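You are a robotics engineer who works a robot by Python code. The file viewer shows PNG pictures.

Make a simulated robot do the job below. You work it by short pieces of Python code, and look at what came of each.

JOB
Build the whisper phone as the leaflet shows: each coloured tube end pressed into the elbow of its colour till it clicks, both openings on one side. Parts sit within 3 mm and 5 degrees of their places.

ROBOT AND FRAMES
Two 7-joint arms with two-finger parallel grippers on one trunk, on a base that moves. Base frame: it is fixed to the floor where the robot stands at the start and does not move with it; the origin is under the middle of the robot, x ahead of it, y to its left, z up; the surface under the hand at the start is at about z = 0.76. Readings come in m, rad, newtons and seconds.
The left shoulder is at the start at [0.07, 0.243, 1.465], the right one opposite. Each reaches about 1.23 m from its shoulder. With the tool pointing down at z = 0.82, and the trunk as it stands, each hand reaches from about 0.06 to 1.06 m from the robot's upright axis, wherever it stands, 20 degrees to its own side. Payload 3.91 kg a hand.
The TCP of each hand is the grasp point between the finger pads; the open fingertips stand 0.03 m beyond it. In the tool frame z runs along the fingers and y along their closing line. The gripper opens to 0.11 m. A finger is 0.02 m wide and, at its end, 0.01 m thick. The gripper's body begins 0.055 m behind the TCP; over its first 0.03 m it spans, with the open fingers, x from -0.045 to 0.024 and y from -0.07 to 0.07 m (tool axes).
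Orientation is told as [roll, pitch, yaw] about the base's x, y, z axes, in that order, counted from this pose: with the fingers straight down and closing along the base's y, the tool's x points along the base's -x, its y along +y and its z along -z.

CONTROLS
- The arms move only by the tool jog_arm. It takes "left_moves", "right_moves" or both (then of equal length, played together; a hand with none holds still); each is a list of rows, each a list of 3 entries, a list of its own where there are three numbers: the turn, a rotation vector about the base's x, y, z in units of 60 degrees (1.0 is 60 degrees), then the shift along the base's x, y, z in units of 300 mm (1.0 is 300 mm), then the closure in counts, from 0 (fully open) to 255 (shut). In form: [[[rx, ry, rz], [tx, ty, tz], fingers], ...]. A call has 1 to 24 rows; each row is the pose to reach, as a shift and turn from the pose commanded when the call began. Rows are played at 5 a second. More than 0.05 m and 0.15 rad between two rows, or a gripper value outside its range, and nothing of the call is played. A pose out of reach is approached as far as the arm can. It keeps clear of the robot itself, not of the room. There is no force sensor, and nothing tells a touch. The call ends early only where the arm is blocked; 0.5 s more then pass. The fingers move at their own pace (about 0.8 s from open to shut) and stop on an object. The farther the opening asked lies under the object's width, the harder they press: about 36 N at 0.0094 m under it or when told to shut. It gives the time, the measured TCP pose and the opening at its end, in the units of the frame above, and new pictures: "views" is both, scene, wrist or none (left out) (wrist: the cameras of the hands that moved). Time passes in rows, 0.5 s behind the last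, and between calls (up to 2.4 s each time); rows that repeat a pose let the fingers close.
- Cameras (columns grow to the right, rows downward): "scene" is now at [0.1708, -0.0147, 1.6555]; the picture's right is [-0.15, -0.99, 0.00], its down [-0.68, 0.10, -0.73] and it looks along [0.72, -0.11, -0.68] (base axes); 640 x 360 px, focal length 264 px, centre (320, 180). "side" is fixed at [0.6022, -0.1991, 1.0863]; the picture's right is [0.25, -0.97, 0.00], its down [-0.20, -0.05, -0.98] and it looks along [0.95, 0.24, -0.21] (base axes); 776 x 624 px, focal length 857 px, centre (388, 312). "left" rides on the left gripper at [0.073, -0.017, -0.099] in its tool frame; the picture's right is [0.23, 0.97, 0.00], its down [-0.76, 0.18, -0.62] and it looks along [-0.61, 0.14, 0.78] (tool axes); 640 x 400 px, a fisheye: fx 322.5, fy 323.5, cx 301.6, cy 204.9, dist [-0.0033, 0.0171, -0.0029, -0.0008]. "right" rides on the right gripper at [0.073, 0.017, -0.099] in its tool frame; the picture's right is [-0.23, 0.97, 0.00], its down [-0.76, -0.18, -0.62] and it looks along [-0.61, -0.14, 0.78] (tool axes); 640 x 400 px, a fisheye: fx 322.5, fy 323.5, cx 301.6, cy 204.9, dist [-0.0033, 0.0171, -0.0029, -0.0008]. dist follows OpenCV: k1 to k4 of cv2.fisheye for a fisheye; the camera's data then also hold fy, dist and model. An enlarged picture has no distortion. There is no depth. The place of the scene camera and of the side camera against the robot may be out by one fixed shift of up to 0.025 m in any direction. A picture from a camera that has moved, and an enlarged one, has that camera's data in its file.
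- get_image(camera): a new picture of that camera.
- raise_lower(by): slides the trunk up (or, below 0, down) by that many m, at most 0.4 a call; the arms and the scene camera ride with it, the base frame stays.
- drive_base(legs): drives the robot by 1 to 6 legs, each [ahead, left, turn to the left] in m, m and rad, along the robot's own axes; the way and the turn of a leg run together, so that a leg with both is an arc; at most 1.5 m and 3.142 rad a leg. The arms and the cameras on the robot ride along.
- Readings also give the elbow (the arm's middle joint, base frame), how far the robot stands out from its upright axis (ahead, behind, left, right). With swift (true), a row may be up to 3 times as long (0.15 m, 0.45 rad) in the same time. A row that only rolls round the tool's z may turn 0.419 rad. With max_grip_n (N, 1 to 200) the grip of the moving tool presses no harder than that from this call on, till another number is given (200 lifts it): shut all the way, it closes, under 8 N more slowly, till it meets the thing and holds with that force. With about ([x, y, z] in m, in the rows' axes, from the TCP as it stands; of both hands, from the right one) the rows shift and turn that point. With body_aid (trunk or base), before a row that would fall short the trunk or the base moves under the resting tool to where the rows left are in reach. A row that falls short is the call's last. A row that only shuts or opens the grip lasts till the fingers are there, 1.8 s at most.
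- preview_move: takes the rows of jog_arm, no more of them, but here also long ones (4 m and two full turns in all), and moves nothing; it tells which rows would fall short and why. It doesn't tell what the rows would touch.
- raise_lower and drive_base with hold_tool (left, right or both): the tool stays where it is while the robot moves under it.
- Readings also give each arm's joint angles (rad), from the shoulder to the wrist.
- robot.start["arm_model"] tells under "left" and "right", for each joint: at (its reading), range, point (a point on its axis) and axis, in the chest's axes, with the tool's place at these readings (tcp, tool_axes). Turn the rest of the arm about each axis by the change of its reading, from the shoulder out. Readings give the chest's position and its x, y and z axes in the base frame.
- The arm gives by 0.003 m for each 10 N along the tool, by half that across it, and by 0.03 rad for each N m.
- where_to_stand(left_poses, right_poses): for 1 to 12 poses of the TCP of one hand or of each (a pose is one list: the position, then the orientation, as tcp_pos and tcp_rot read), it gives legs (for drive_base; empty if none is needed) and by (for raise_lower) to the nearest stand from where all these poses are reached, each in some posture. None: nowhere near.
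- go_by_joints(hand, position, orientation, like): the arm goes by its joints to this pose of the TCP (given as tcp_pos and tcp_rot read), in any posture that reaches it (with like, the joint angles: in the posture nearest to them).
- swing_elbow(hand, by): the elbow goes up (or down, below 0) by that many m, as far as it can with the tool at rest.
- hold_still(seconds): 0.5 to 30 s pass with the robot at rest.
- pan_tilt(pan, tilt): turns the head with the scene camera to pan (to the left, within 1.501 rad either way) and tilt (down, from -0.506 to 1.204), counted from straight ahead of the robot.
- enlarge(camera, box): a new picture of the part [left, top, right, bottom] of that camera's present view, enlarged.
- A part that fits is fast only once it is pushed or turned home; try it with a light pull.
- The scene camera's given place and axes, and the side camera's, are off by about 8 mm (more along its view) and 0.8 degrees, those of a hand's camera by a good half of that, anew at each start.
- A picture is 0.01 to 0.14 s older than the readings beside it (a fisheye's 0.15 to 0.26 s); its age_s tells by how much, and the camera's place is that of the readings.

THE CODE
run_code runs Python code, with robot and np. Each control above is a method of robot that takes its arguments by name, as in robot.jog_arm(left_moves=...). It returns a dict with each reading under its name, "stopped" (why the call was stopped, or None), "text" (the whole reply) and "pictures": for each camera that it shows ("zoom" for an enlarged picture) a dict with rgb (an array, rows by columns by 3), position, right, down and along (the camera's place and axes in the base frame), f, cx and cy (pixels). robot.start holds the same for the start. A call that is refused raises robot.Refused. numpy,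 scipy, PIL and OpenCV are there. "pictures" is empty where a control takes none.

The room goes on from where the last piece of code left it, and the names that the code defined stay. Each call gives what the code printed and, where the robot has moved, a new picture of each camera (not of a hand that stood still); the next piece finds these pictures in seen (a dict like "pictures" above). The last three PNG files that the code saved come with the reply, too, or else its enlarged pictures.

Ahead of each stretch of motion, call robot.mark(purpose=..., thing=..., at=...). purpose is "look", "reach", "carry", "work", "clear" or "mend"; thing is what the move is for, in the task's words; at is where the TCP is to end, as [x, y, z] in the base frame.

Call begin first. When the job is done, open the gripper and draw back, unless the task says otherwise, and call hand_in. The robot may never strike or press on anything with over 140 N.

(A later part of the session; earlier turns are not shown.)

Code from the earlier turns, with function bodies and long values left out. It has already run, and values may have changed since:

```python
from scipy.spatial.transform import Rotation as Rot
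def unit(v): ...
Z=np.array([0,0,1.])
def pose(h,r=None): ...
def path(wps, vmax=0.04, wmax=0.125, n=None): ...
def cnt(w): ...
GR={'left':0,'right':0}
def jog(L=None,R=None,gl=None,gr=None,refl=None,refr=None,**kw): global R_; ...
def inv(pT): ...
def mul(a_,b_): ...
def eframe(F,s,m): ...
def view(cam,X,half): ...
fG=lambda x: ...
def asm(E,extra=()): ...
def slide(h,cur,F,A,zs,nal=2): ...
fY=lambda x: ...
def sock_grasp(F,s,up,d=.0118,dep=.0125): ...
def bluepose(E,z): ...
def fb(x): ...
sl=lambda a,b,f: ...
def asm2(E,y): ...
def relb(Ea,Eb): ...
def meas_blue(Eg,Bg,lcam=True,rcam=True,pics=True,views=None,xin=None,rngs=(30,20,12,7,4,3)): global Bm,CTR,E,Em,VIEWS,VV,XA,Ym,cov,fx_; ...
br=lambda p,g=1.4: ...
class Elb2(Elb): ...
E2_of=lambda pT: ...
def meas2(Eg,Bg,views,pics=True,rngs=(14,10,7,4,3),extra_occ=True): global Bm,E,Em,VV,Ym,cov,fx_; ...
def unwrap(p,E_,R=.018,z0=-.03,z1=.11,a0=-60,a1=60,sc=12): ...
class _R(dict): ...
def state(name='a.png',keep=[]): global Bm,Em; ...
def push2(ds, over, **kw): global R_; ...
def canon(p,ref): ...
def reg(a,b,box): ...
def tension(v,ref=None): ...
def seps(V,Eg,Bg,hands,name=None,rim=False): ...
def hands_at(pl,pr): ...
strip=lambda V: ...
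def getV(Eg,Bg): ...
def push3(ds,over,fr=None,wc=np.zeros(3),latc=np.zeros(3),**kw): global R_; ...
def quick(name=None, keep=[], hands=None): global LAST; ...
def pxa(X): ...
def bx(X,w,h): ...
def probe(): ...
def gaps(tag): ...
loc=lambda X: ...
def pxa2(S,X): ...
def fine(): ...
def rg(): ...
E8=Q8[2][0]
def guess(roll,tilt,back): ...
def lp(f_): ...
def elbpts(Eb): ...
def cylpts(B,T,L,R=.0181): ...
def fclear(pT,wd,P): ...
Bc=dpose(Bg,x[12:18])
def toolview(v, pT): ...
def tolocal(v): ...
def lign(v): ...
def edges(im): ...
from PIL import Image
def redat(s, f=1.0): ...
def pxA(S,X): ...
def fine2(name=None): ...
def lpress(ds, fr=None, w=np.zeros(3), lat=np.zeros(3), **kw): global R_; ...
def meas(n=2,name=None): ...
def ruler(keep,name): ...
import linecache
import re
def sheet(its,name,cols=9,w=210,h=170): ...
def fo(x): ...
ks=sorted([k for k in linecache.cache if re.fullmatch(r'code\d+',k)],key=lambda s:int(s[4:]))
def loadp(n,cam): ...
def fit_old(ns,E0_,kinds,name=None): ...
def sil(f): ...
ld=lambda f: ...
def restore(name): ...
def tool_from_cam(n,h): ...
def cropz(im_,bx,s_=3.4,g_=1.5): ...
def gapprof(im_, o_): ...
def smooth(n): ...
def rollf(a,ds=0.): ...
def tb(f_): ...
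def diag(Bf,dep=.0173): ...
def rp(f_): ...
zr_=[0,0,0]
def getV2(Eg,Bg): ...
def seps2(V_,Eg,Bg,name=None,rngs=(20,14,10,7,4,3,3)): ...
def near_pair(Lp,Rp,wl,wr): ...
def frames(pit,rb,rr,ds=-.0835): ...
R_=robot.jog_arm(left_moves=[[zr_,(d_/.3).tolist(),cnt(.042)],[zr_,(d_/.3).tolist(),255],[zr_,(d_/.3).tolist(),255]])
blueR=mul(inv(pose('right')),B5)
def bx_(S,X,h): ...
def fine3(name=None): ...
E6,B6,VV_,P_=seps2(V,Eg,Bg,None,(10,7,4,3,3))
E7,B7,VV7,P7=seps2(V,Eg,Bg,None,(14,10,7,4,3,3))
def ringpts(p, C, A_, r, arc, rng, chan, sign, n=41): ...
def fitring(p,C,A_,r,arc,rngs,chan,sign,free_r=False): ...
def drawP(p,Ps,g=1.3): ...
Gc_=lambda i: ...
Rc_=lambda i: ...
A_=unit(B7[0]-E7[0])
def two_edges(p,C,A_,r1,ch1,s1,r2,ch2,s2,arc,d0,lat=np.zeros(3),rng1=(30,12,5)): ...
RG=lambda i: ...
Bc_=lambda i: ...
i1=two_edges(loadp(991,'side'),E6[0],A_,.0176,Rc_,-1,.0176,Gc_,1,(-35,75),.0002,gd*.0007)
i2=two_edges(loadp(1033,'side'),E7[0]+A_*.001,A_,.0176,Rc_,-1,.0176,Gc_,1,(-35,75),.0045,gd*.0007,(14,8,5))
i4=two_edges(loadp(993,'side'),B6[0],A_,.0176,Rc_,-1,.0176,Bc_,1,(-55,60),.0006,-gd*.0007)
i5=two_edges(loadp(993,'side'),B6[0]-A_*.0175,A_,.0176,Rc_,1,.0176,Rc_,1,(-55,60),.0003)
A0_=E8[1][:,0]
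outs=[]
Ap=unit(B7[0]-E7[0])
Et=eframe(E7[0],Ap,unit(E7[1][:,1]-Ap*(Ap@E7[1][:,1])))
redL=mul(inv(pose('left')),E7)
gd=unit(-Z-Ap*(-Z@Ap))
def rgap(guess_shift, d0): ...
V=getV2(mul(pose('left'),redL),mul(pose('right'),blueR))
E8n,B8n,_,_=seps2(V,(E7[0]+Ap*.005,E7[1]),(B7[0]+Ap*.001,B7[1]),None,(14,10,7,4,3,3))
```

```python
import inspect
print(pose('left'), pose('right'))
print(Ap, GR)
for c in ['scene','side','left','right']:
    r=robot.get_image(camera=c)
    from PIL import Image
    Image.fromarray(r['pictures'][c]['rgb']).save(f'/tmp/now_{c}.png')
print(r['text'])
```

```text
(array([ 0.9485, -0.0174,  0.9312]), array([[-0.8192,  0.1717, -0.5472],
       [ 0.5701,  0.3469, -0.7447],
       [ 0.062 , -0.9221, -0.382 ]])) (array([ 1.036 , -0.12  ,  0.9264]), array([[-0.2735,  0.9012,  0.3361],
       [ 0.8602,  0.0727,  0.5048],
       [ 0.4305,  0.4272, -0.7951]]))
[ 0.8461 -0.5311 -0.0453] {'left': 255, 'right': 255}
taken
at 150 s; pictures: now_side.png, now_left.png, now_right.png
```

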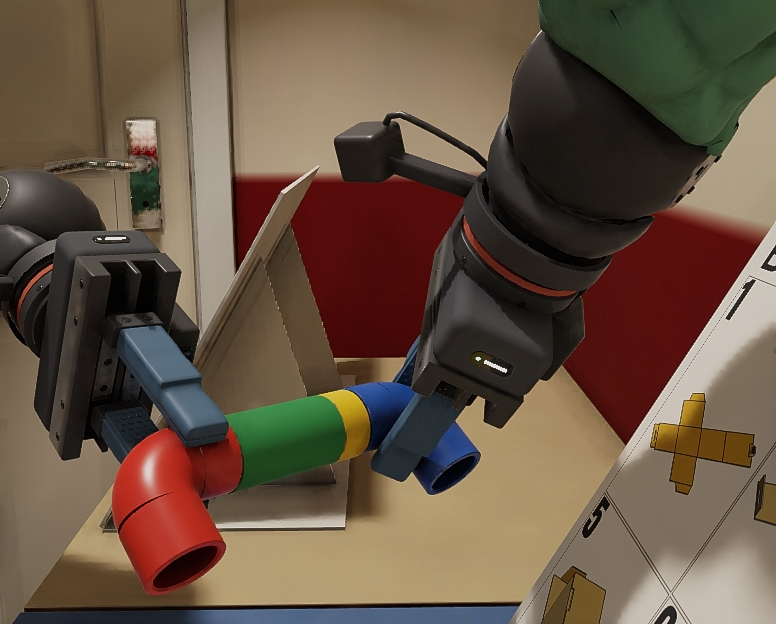

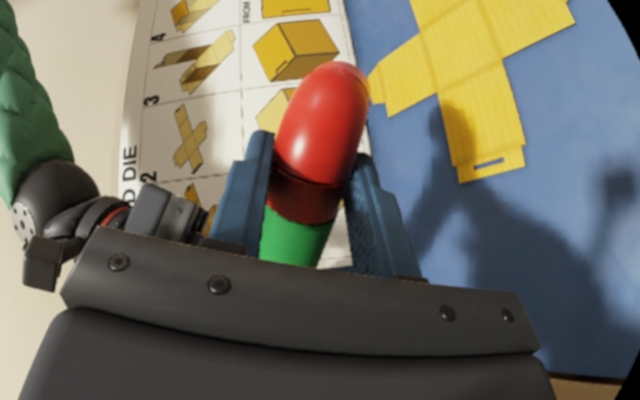

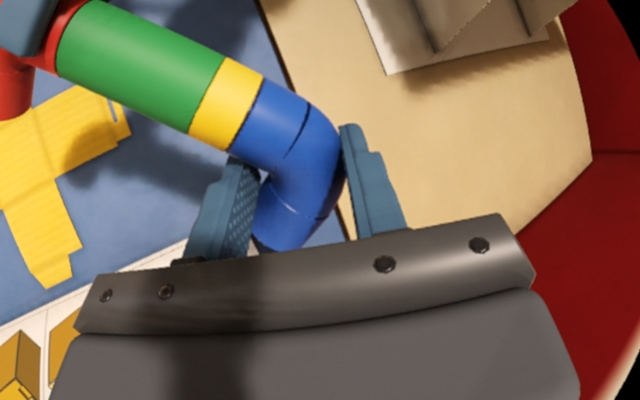

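```python
V9=getV2(E8n,B8n)
out9=seps2(V9,E8n,B8n,'/tmp/pre9.png')
E9,B9=out9[0],out9[1]
print(E9,B9)
print(cnt(0.046))
```

```text
n [613, 386, 398, 278, 385, 131, 403] med px [0.28, 0.31, 0.18, 0.33, 0.24, 0.38, 0.23]
cams [[-1.3, 0.2, 0.2, 0.5, -0.3, -0.2], [-0.8, 0.4, 0.1, -0.8, 0.7, 0.4], [0.0, -1.8, 0.8, 0.6, 1.1, 1.4], [0.7, 0.7, -0.1, 0.2, 0.1, -0.8], [0.7, 0.6, 0.2, -0.4, -1.3, 0.3], [1.3, -0.7, -0.1, -0.6, 0.4, -0.1], [-1.4, 0.1, 0.3, 0.8, -0.5, -0.8]]
depth mm 21.05  lateral (m,n) mm [ 0.21 -0.52]  turn deg (roll,about m,about n) [ 0.12  0.46 -0.24]
green in red frame [-0.26  0.09  0.41] [ 0.27 -0.1 ] ring top to blue 0.48 sd [0.27 0.19 0.23 0.19 0.36 0.29]
(array([ 0.9523, -0.0431,  0.9218]), array([[ 0.849 , -0.453 ,  0.2722],
       [-0.526 , -0.6748,  0.5177],
       [-0.0509, -0.5827, -0.8111]])) (array([ 1.02  , -0.0855,  0.918 ]), array([[-0.8487, -0.4488, -0.2799],
       [ 0.5273, -0.6759, -0.5149],
       [ 0.0419, -0.5846,  0.8103]]))
148
at 150 s; pictures: pre9.png
```

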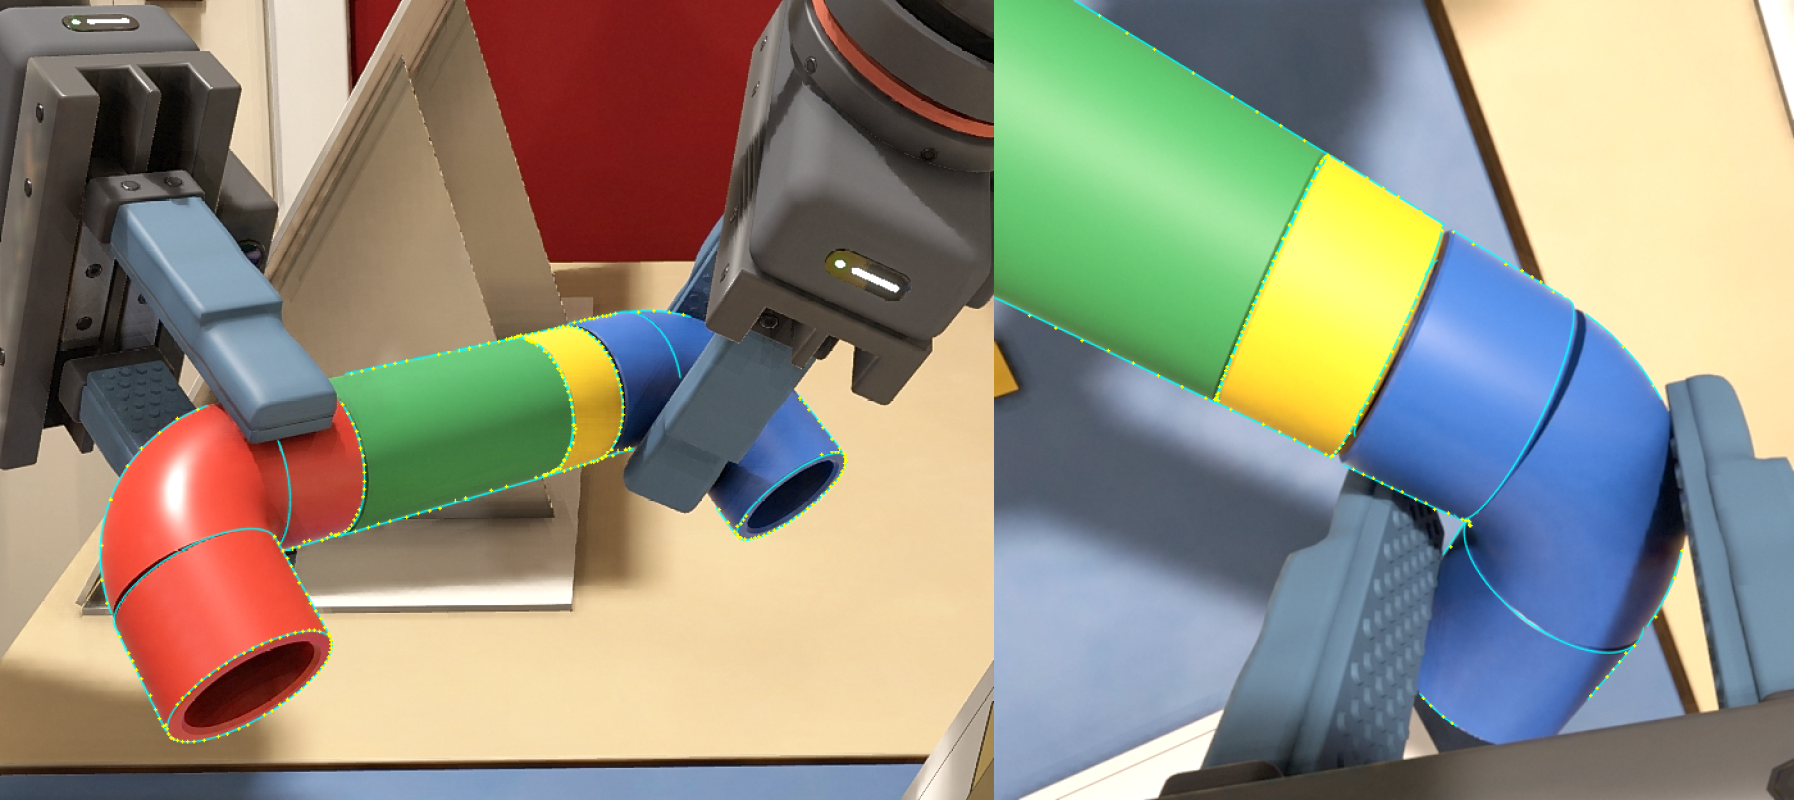

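```python
pl=pose('left')
robot.mark(purpose='clear',thing='red elbow',at=[float(x) for x in pl[0]])
r=robot.jog_arm(left_moves=[[zr_,zr_,148]]*4)
GR['left']=148
print(r['text'])
V10=getV2(E9,B9)
out10=seps2(V10,E9,B9,'/tmp/post10.png')
E10,B10=out10[0],out10[1]
```

```text
clock: 151.0
left_tcp_pos: [0.9507, -0.0197, 0.9305]
left_tcp_rot: [-1.179, 0.063, -0.607]
left_width: 0.0469
left_joint angles: [0.119, 0.113, -1.009, 1.833, 0.913, -0.833, 0.834]
left_elbow: [1.0753, 0.619, 0.9325]
right_tcp_pos: [1.0355, -0.1183, 0.9258]
right_tcp_rot: [0.493, 0.445, -1.262]
right_width: 0.0414
right_joint angles: [1.063, 1.299, -1.794, 1.967, 1.876, -0.628, 1.059]
right_elbow: [0.5639, -0.2684, 1.3721]
left joints allow a turn about the tool's z of: [6.283, -1.222]
trunk travel left (down, up): [-0.91, 0.03]
robot x, y, heading: [0.7965, 0.4834, -0.583]
stands out: [0.598, 0.27, 0.354, 0.846]
chest position: [0.7964, 0.4705, 1.4645]
chest axes: [[0.8333, -0.5528, -0.0055], [0.5528, 0.8333, 0.0047], [0.002, -0.007, 1.0]]
head pan, tilt: [-0.298, 1.122]
n [575, 401, 416, 257, 364, 159, 407] med px [0.32, 0.31, 0.14, 0.25, 0.26, 0.18, 0.23]
cams [[-1.4, -0.1, 0.5, 0.5, -0.4, 0.2], [-1.0, 0.0, 0.4, -0.9, 0.4, -0.1], [0.6, -2.1, 0.5, -0.1, 0.3, 0.6], [0.3, 1.1, -0.2, 0.2, 0.2, -0.3], [0.3, 1.1, -0.1, 0.2, 0.3, -0.2], [3.3, -1.8, 0.3, -0.3, 0.4, 0.2], [-1.4, -0.2, 0.5, 0.5, -0.6, -0.3]]
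depth mm 20.24  lateral (m,n) mm [2.45 2.  ]  turn deg (roll,about m,about n) [-3.34 -1.43  1.23]
green in red frame [0.48 0.5  0.48] [1.56 1.64] ring top to blue 0.62 sd [0.3  0.22 0.28 0.19 0.35 0.29]
at 151 s; pictures: scene, left, side, post10.png
```

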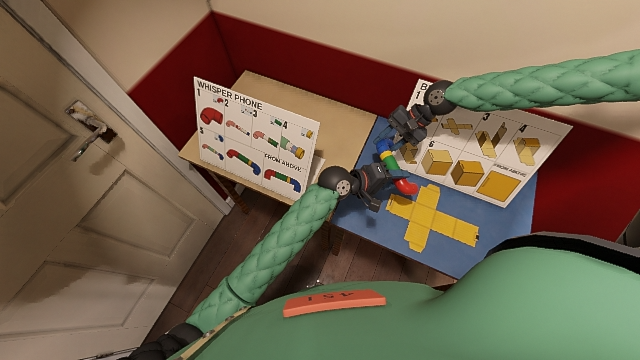

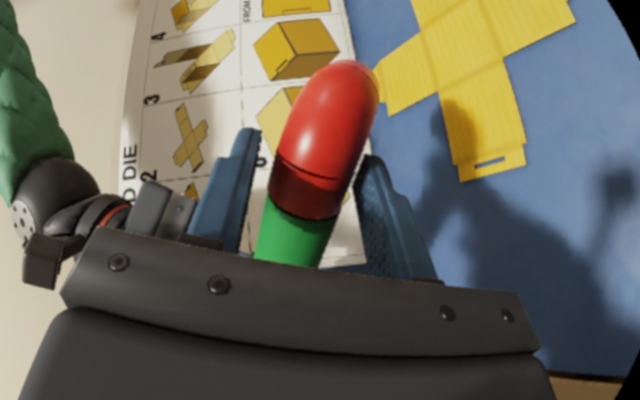

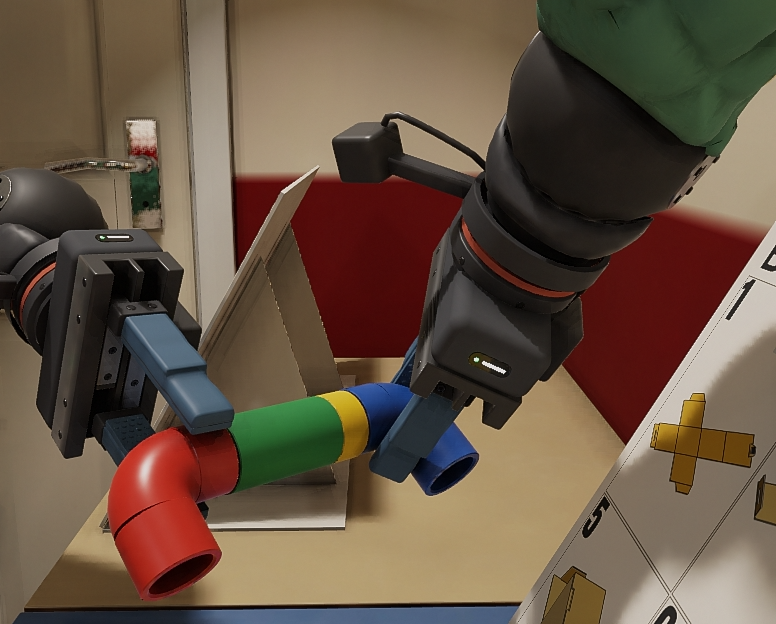

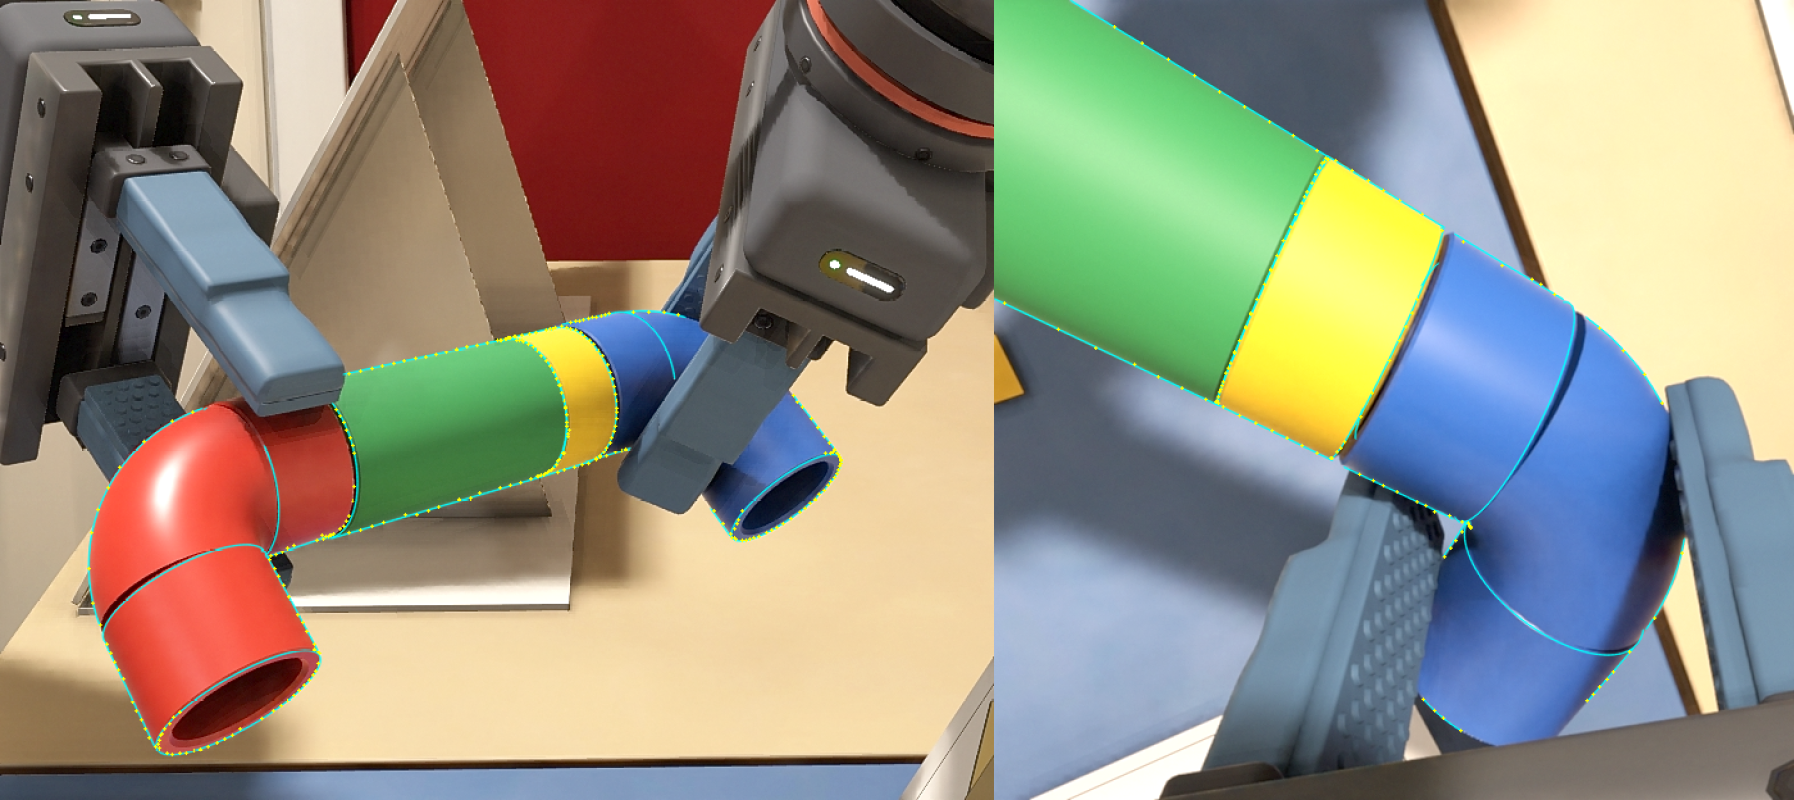

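```python
import os,glob,time
fs=sorted(glob.glob('/tmp/*.png')+glob.glob('./*.png'),key=os.path.getmtime)
print(len(fs))
print([os.path.basename(f) for f in fs])
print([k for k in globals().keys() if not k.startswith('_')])
```

```text
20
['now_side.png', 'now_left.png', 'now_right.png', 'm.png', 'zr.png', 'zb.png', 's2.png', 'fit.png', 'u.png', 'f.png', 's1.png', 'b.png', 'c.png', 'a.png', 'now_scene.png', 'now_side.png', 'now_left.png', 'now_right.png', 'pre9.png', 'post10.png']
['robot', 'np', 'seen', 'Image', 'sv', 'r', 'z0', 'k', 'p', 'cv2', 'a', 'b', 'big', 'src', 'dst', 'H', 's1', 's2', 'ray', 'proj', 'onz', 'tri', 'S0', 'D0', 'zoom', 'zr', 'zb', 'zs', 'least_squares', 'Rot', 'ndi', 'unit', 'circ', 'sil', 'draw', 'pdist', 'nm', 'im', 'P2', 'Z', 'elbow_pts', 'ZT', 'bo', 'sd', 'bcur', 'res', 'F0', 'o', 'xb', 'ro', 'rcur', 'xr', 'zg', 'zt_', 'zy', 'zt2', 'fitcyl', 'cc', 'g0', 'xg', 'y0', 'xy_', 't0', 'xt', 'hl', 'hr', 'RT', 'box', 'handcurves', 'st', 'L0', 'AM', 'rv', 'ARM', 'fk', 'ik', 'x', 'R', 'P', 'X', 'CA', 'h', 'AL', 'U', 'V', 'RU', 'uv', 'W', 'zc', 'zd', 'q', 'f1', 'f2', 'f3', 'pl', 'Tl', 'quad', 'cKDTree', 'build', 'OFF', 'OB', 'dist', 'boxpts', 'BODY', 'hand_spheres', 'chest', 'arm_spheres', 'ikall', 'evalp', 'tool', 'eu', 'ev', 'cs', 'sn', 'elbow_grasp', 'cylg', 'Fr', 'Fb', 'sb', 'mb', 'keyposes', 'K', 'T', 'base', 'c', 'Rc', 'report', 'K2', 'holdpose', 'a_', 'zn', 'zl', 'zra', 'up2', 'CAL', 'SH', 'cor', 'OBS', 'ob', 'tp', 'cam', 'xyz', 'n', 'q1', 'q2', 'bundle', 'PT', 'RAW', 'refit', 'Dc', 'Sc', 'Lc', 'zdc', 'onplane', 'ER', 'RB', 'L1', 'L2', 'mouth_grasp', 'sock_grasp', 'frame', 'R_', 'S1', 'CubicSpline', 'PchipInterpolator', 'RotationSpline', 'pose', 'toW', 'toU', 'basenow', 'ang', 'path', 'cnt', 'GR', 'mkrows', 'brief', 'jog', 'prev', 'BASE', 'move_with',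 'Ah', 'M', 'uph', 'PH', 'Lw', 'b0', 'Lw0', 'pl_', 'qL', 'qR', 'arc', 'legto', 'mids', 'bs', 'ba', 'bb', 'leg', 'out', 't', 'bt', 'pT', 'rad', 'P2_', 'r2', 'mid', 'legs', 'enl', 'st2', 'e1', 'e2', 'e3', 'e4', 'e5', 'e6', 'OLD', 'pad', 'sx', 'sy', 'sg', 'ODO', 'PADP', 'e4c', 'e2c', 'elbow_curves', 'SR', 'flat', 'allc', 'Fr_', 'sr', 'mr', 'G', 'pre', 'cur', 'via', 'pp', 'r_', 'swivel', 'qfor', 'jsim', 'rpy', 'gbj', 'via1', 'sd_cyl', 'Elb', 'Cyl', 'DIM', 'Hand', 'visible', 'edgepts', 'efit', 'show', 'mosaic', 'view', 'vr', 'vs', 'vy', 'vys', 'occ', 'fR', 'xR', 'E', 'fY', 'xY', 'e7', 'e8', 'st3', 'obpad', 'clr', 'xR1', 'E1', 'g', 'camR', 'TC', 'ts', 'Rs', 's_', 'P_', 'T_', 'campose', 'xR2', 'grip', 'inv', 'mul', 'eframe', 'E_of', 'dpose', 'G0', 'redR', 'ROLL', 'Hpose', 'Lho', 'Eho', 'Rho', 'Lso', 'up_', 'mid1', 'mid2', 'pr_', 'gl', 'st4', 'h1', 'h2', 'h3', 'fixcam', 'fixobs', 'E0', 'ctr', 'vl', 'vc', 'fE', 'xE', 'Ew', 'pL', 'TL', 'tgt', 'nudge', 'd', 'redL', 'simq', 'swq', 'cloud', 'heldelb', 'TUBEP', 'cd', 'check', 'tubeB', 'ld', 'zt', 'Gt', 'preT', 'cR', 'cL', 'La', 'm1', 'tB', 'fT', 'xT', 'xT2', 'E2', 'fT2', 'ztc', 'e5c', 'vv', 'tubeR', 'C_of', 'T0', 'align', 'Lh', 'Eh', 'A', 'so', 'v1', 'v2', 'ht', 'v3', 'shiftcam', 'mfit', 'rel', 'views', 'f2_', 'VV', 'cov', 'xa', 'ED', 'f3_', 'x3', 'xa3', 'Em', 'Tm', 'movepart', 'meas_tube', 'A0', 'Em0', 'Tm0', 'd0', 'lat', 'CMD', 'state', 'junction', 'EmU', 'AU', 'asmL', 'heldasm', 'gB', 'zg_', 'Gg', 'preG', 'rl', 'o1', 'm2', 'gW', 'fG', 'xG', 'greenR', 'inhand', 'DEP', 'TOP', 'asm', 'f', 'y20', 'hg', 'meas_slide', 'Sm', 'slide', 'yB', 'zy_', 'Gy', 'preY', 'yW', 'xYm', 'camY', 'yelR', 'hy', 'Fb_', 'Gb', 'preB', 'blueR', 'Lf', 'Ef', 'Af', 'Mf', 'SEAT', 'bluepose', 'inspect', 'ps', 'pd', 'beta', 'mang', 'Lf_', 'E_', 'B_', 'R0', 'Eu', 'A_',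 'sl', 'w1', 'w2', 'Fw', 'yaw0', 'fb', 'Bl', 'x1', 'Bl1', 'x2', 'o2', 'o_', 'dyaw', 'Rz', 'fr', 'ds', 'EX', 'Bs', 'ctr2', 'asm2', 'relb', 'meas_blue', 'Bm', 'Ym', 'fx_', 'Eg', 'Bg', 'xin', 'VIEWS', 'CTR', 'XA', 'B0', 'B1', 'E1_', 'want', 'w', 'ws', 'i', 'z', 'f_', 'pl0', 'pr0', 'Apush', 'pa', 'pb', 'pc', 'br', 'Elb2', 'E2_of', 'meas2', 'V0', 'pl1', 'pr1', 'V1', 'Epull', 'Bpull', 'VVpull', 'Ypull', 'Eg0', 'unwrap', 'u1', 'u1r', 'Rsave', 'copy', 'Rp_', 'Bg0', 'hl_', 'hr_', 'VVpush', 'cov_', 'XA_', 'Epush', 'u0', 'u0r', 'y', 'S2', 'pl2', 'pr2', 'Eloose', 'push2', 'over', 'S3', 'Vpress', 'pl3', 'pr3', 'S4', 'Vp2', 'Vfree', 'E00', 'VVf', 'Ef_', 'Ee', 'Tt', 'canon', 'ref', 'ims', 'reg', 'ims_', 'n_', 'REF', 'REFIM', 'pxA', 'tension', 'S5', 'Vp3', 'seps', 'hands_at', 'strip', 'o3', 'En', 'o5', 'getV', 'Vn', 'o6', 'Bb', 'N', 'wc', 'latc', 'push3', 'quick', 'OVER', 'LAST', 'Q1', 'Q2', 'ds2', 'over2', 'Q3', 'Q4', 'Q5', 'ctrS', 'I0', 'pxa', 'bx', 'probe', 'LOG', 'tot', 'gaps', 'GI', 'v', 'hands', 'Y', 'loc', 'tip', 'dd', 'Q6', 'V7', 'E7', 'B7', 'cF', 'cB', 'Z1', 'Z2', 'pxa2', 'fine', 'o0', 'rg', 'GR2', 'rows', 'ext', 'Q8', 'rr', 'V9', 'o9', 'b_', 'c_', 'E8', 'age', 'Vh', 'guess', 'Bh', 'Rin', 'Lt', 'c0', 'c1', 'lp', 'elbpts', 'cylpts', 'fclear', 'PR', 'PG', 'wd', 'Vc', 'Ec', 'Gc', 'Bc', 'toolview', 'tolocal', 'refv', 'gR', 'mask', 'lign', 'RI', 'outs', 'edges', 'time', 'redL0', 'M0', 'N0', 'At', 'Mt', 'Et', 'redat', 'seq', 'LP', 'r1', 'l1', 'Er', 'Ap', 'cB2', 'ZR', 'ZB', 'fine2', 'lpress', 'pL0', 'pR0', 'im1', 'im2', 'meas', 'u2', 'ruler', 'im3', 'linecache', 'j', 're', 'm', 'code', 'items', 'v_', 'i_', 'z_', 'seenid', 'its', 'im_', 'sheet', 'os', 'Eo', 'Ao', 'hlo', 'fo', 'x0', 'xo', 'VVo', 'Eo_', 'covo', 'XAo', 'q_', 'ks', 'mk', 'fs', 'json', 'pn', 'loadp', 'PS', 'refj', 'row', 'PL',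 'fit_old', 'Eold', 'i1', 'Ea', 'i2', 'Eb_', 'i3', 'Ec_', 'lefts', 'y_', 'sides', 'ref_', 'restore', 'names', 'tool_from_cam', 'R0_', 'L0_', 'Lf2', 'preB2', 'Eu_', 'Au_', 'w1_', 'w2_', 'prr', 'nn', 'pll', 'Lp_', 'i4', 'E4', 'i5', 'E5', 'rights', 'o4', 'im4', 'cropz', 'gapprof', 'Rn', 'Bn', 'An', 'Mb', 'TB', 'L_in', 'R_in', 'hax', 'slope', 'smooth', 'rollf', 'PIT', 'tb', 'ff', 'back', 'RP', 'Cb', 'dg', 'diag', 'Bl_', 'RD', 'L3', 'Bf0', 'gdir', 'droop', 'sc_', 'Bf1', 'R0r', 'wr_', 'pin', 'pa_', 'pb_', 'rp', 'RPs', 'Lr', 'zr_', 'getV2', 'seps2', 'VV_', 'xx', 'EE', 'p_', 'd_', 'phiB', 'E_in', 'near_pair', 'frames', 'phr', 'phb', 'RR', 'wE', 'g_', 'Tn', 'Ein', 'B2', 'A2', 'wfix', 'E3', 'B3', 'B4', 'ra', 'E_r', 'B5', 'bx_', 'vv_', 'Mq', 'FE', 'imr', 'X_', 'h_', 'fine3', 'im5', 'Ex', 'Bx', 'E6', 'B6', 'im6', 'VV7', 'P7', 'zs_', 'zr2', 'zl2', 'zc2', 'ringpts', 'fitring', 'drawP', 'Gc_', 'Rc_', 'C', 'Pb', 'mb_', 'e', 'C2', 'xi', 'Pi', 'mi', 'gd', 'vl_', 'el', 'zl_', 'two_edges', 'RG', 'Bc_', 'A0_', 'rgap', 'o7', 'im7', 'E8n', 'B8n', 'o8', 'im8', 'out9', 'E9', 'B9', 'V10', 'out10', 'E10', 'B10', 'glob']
at 151 s; pictures: none, as the robot has not moved
```

```python
print(len(ks), ks[:3], ks[-3:])
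pref=ks[0]
mine=[k for k in linecache.cache.keys() if k.startswith(re.sub(r'\d+.*$','',ks[0]))]
mine.sort(key=lambda k:int(re.findall(r'\d+',k)[0]))
print(len(mine))
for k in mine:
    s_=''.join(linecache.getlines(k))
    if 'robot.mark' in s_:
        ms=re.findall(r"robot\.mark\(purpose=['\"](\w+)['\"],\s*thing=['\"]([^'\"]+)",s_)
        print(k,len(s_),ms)
```

```text
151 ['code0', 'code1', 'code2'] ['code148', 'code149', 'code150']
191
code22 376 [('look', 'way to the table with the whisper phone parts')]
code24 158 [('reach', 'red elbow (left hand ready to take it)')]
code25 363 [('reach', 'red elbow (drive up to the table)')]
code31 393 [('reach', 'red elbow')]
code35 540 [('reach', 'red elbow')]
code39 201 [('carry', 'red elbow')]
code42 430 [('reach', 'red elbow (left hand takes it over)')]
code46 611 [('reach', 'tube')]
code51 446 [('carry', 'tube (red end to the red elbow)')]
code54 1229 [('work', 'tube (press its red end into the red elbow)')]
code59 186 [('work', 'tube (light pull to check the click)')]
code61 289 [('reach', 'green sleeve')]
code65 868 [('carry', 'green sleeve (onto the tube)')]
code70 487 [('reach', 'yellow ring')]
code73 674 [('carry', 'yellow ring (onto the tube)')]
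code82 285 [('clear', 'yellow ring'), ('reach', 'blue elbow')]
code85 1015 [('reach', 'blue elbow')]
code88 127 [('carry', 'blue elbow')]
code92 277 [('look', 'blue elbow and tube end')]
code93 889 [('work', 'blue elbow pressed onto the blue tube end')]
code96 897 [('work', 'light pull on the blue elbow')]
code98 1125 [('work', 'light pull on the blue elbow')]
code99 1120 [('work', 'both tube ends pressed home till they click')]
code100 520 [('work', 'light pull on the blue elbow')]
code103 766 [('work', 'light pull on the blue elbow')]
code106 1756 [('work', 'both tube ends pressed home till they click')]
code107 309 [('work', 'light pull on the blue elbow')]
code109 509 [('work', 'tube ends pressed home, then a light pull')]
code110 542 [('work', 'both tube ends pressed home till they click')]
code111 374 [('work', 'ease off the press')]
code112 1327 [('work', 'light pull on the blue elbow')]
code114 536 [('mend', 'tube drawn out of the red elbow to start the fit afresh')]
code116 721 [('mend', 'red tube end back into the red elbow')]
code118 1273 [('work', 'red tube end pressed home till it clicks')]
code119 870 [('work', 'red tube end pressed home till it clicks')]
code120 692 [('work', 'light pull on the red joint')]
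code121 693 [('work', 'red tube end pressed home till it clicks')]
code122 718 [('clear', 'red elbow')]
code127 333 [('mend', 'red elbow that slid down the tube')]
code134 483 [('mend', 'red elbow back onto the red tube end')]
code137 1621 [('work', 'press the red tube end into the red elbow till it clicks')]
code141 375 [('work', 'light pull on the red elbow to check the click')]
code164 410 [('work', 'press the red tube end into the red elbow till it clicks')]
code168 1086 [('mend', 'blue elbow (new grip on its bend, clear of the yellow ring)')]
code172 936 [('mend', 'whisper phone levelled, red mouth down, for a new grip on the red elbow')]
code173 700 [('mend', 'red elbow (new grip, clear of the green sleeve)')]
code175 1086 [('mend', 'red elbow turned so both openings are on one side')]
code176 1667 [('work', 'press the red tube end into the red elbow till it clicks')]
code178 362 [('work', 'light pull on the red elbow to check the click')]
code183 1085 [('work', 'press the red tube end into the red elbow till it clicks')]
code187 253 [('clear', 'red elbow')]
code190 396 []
at 151 s; pictures: none, as the robot has not moved
```

```python
pl=pose('left')
print('redL',redL[0]*1e3, 'red now in left',mul(inv(pl),E10)[0]*1e3)
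redL9=mul(inv((np.array([0.9485,-0.0174,0.9312]),pl[1])),E9); print('redL9',redL9[0]*1e3, Rot.from_matrix(redL9[1]@redL[1].T).as_rotvec(degrees=True))
want=mul(E10,inv(redL9))
print('shift',Et[1].T@(want[0]-pl[0])*1e3,'turn',Et[1].T@Rot.from_matrix(want[1]@pl[1].T).as_rotvec(degrees=True))
```

```text
redL [-16.4968   0.6924  19.8583] red now in left [-17.0262   0.796   20.3176]
redL9 [-18.3484   0.4622  20.616 ] [ 0.0712 -0.0628 -0.0667]
shift [-1.6704 -0.106  -0.2932] turn [ 3.5282  1.9558 -1.3418]
at 151 s; pictures: none, as the robot has not moved
```

```python
want=(want[0]-Ap*.001,want[1])
redLn=mul(inv(want),E10)
Ehome=mul(B10,mul(inv(B9),E9))
# exactly coaxial frame from the blue elbow / tube
Eback=(Ehome[0]-Ap*.0008,Ehome[1]); tgt_=mul(Eback,inv(redLn))
print('then',Et[1].T@(tgt_[0]-want[0])*1e3,Et[1].T@Rot.from_matrix(tgt_[1]@want[1].T).as_rotvec(degrees=True))
robot.mark(purpose='mend',thing='red elbow (firm grip, back in line)',at=[float(x) for x in tgt_[0]])
mid_=path([want,tgt_],n=2)
r=jog(L=[want,want,want]+list(mid_)+[tgt_,tgt_],gl=[148,148,255]+[255]*(len(mid_)+2),max_grip_n=200)
Eg=mul(pose('left'),redLn)
V11=getV2(Eg,B10); out11=seps2(V11,Eg,B10,'/tmp/a.png'); E11,B11=out11[0],out11[1]
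print('red in left',mul(inv(pose('left')),E11)[0]*1e3)
```

```text
then [ 0.4646 -0.1213  0.6192] [-3.465  -1.9074  1.4202]
left err mm [ 0.8691 -1.7572 -0.7612] deg [-0.24 -0.43 -0.03]
t 153.2 stopped None
left uvz [ 0.9149 -0.2494  0.9304] rot [-1.174, 0.054, -0.61] w 0.0342 q [0.119, 0.115, -1.012, 1.836, 0.904, -0.833, 0.834] elb [1.1973 0.3402 0.9304]
right uvz [ 0.9751 -0.369   0.9259] rot [0.491, 0.445, -1.263] w 0.0414 q [1.065, 1.299, -1.794, 1.965, 1.874, -0.628, 1.061] elb [ 0.4827 -0.4037  1.3699]
n [616, 402, 391, 267, 359, 142, 418] med px [0.29, 0.36, 0.15, 0.33, 0.31, 0.32, 0.22]
cams [[-1.1, 0.3, 0.1, 0.1, -0.6, 0.7], [-0.9, 0.3, 0.1, -0.8, 0.0, 1.4], [0.5, -2.1, 0.0, 0.4, 0.4, 0.9], [0.6, -0.2, 0.4, 0.1, 0.1, -1.3], [0.6, -0.1, 0.2, 0.2, 0.1, -1.3], [1.3, 0.0, -0.1, -0.7, 0.8, -0.2], [-1.1, 0.2, 0.1, 0.8, -0.8, 0.4]]
depth mm 21.15  lateral (m,n) mm [-1.43 -0.88]  turn deg (roll,about m,about n) [-0.01  0.34 -1.35]
green in red frame [-0.42 -0.12  0.31] [-0.66 -0.38] ring top to blue 0.58 sd [0.27 0.2  0.24 0.2  0.37 0.31]
red in left [-18.1759   0.6701  20.125 ]
at 153 s; pictures: scene, left, side, a.png
```

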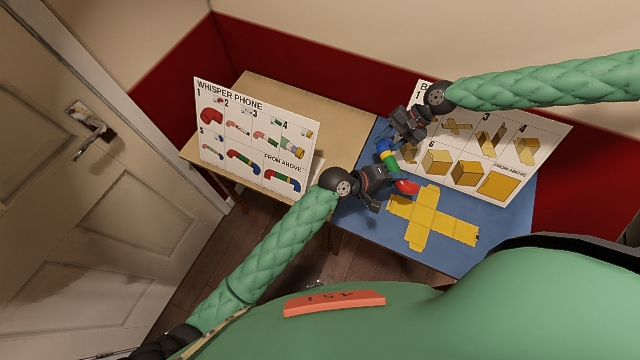

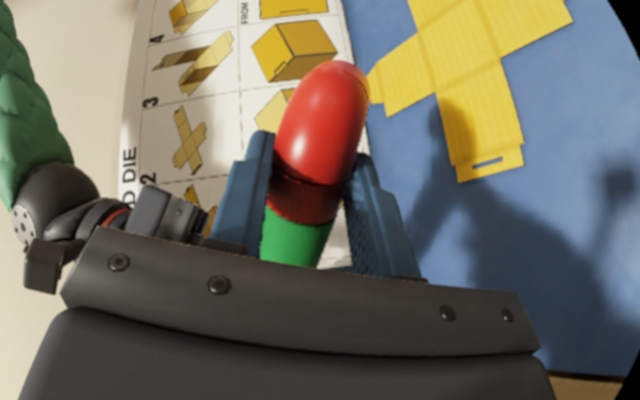

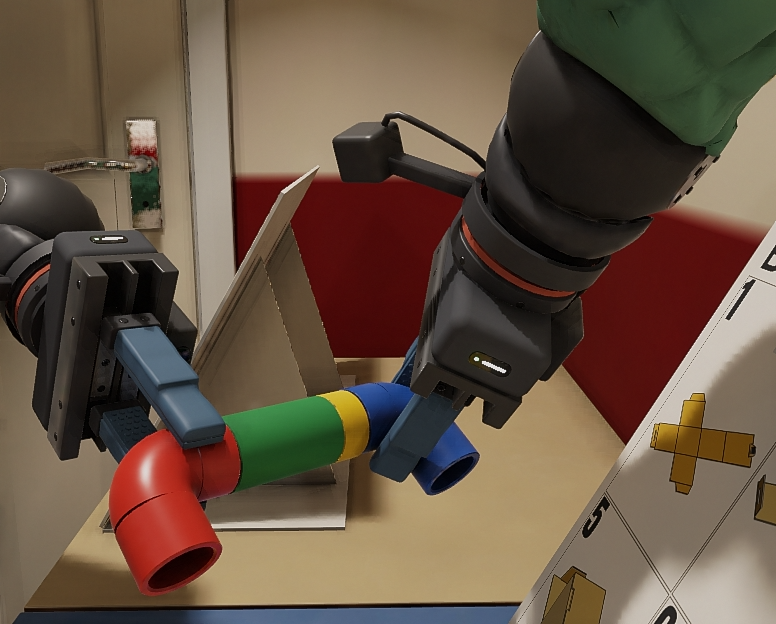

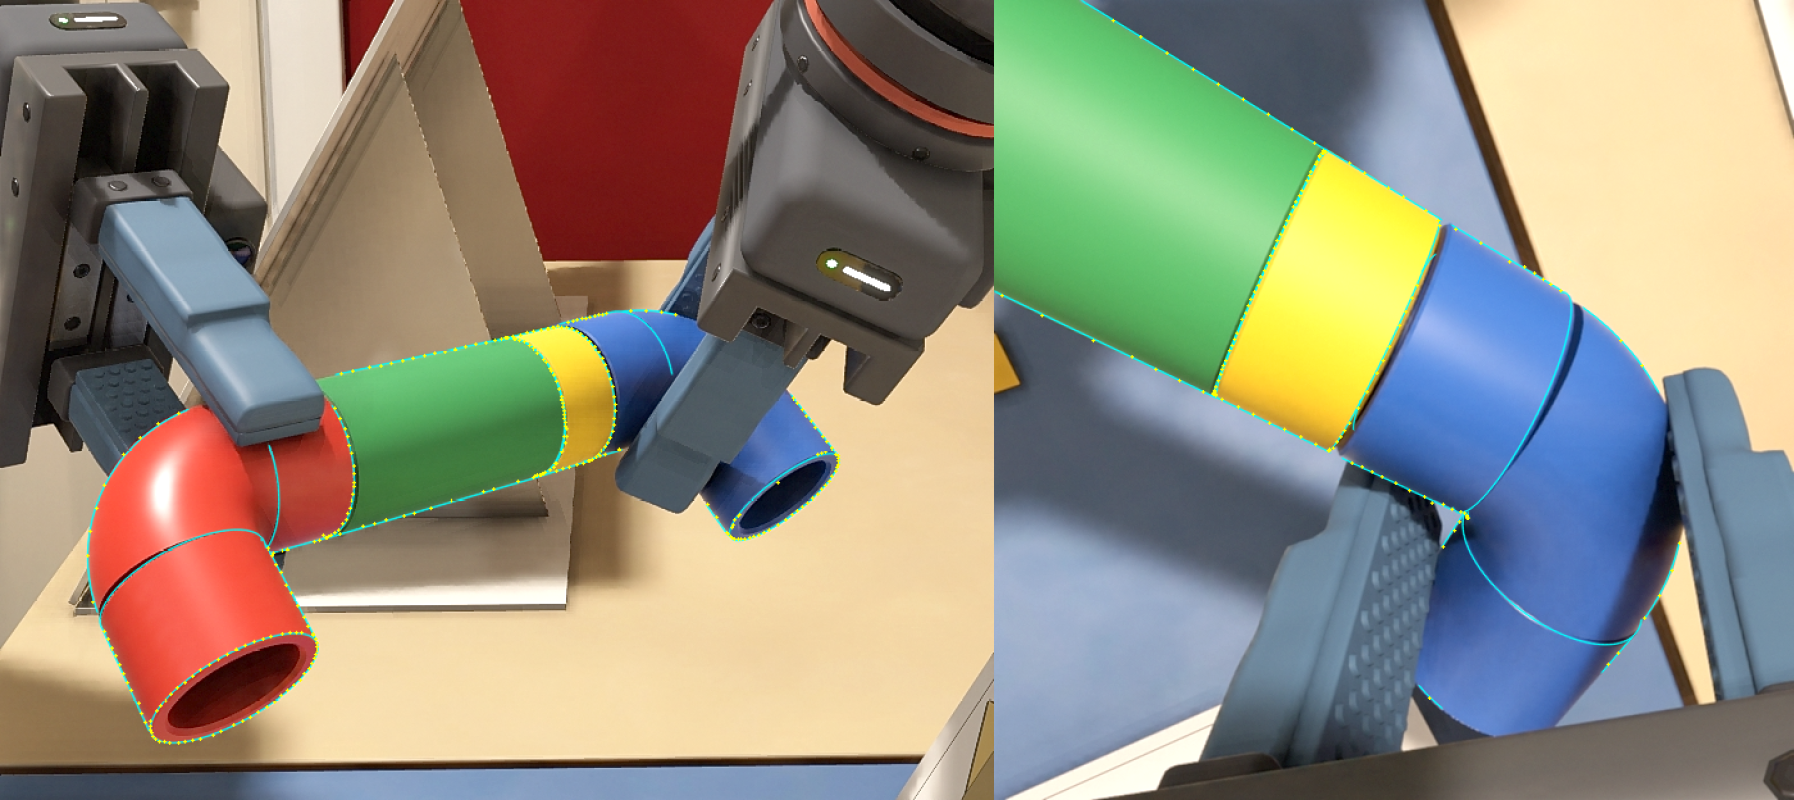

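```python
Ap=unit(B11[0]-E11[0]); Et=eframe(E11[0],Ap,unit(E11[1][:,1]-Ap*(Ap@E11[1][:,1])))
redL=mul(inv(pose('left')),E11); blueR=mul(inv(pose('right')),B11)
PR0=np.array([1.0355,-0.1183,0.9258])
def press2(ds,dF,fr,w=np.zeros(3),lat=np.zeros(3),gl=None,**kw):
    global R_
    pl_,Tl_=pose('left'); pr_2,Tr_=pose('right'); E_=mul((pl_,Tl_),redL); B_=mul((pr_2,Tr_),blueR); c_=E_[0]-E_[1][:,0]*.010; rl_=[];rr_=[]
    for i_,(d_,F_,f_) in enumerate(zip(ds,dF,fr)):
        wl_=-.03*np.cross(E_[0]-pl_,-Ap*F_); wr_2=-.03*np.cross(B_[0]-pr_2,Ap*F_)
        sh_=Ap*d_*1e-3+lat*f_+Rot.from_rotvec(w*f_).apply(pl_-c_)-(pl_-c_)
        rl_.append([((w*f_+wl_)/(np.pi/3)).tolist(),(sh_/.3).tolist(),255 if gl is None else gl[i_]]); rr_.append([(wr_2/(np.pi/3)).tolist(),[0,0,0],255])
    R_=robot.jog_arm(left_moves=rl_,right_moves=rr_,**kw)
    print('left moved',(Et[1].T@(pose('left')[0]-pl_)*1e3).round(2),'right moved',(Et[1].T@(pose('right')[0]-pr_2)*1e3).round(2),'right from free',(Et[1].T@(pose('right')[0]-PR0)*1e3).round(2),R_['clock'],R_['stopped'],R_['left_width'],R_['right_width'])
o_,im_=fine3()
ds=np.array([1,2.5,4.5,6.5,8.2,9,9,9]); 
robot.mark(purpose='work',thing='press the red tube end firmly home into the red elbow',at=(pose('left')[0]+Ap*.009).tolist())
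press2(ds,ds/.4,[.5,1,1,1,1,1,1,1],w=Et[1]@np.radians([0,.45,-1.1]))
o9_,im9_=fine3('/tmp/f.png'); print('closed by',o9_['red'][0]-o9_['blue'][0]-(o_['red'][0]-o_['blue'][0]))
Eg=mul(pose('left'),redL); Bg=mul(pose('right'),blueR)
V12=getV2(Eg,Bg); out12=seps2(V12,Eg,Bg,'/tmp/a.png'); E12,B12=out12[0],out12[1]
print('red in left',mul(inv(pose('left')),E12)[0]*1e3,'blue in right',mul(inv(pose('right')),B12)[0]*1e3,blueR[0]*1e3)
```

```text
{'red': (1.51, 0.75, 0.92), 'lfinger': (2.6, 1.49, 0.99), 'blue': (0.5, -0.01, 1.0), 'rfinger': (0.47, -0.01, 0.99)}
left moved [ 3.69  0.88 -0.08] right moved [ 4.   -0.29 -1.11] right from free [ 4.36 -0.35 -1.21] 154.9 None 0.0342 0.0414
{'red': (6.75, 0.86, 0.92), 'lfinger': (6.91, 1.44, 0.99), 'blue': (4.93, -0.26, 0.99), 'rfinger': (4.76, -0.06, 0.97)}
closed by 0.8100000000000003
n [611, 420, 397, 248, 376, 146, 414] med px [0.25, 0.34, 0.17, 0.27, 0.27, 0.4, 0.26]
cams [[-1.3, 0.2, 0.2, 0.5, -0.4, 0.0], [-1.0, 0.3, 0.1, -1.1, 0.2, 0.9], [0.4, -1.3, 1.1, 0.4, 0.7, 1.8], [0.7, -0.1, -0.4, 0.0, 0.2, -1.4], [0.7, -0.0, -0.6, -0.2, -1.7, -1.3], [1.1, -0.0, 0.5, -0.6, 1.2, 0.6], [-1.3, 0.2, 0.2, 0.6, -0.8, -0.5]]
depth mm 20.68  lateral (m,n) mm [-0.33 -0.63]  turn deg (roll,about m,about n) [ 0.39  0.09 -0.45]
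green in red frame [-0.19 -0.12  0.37] [-0.   -0.14] ring top to blue 0.75 sd [0.27 0.19 0.23 0.2  0.36 0.32]
red in left [-17.958    0.2167  19.9534] blue in right [ 29.2526 -15.5481  18.8055] [ 29.6736 -15.4934  18.0154]
at 155 s; pictures: scene, right, side, f.png, a.png
```

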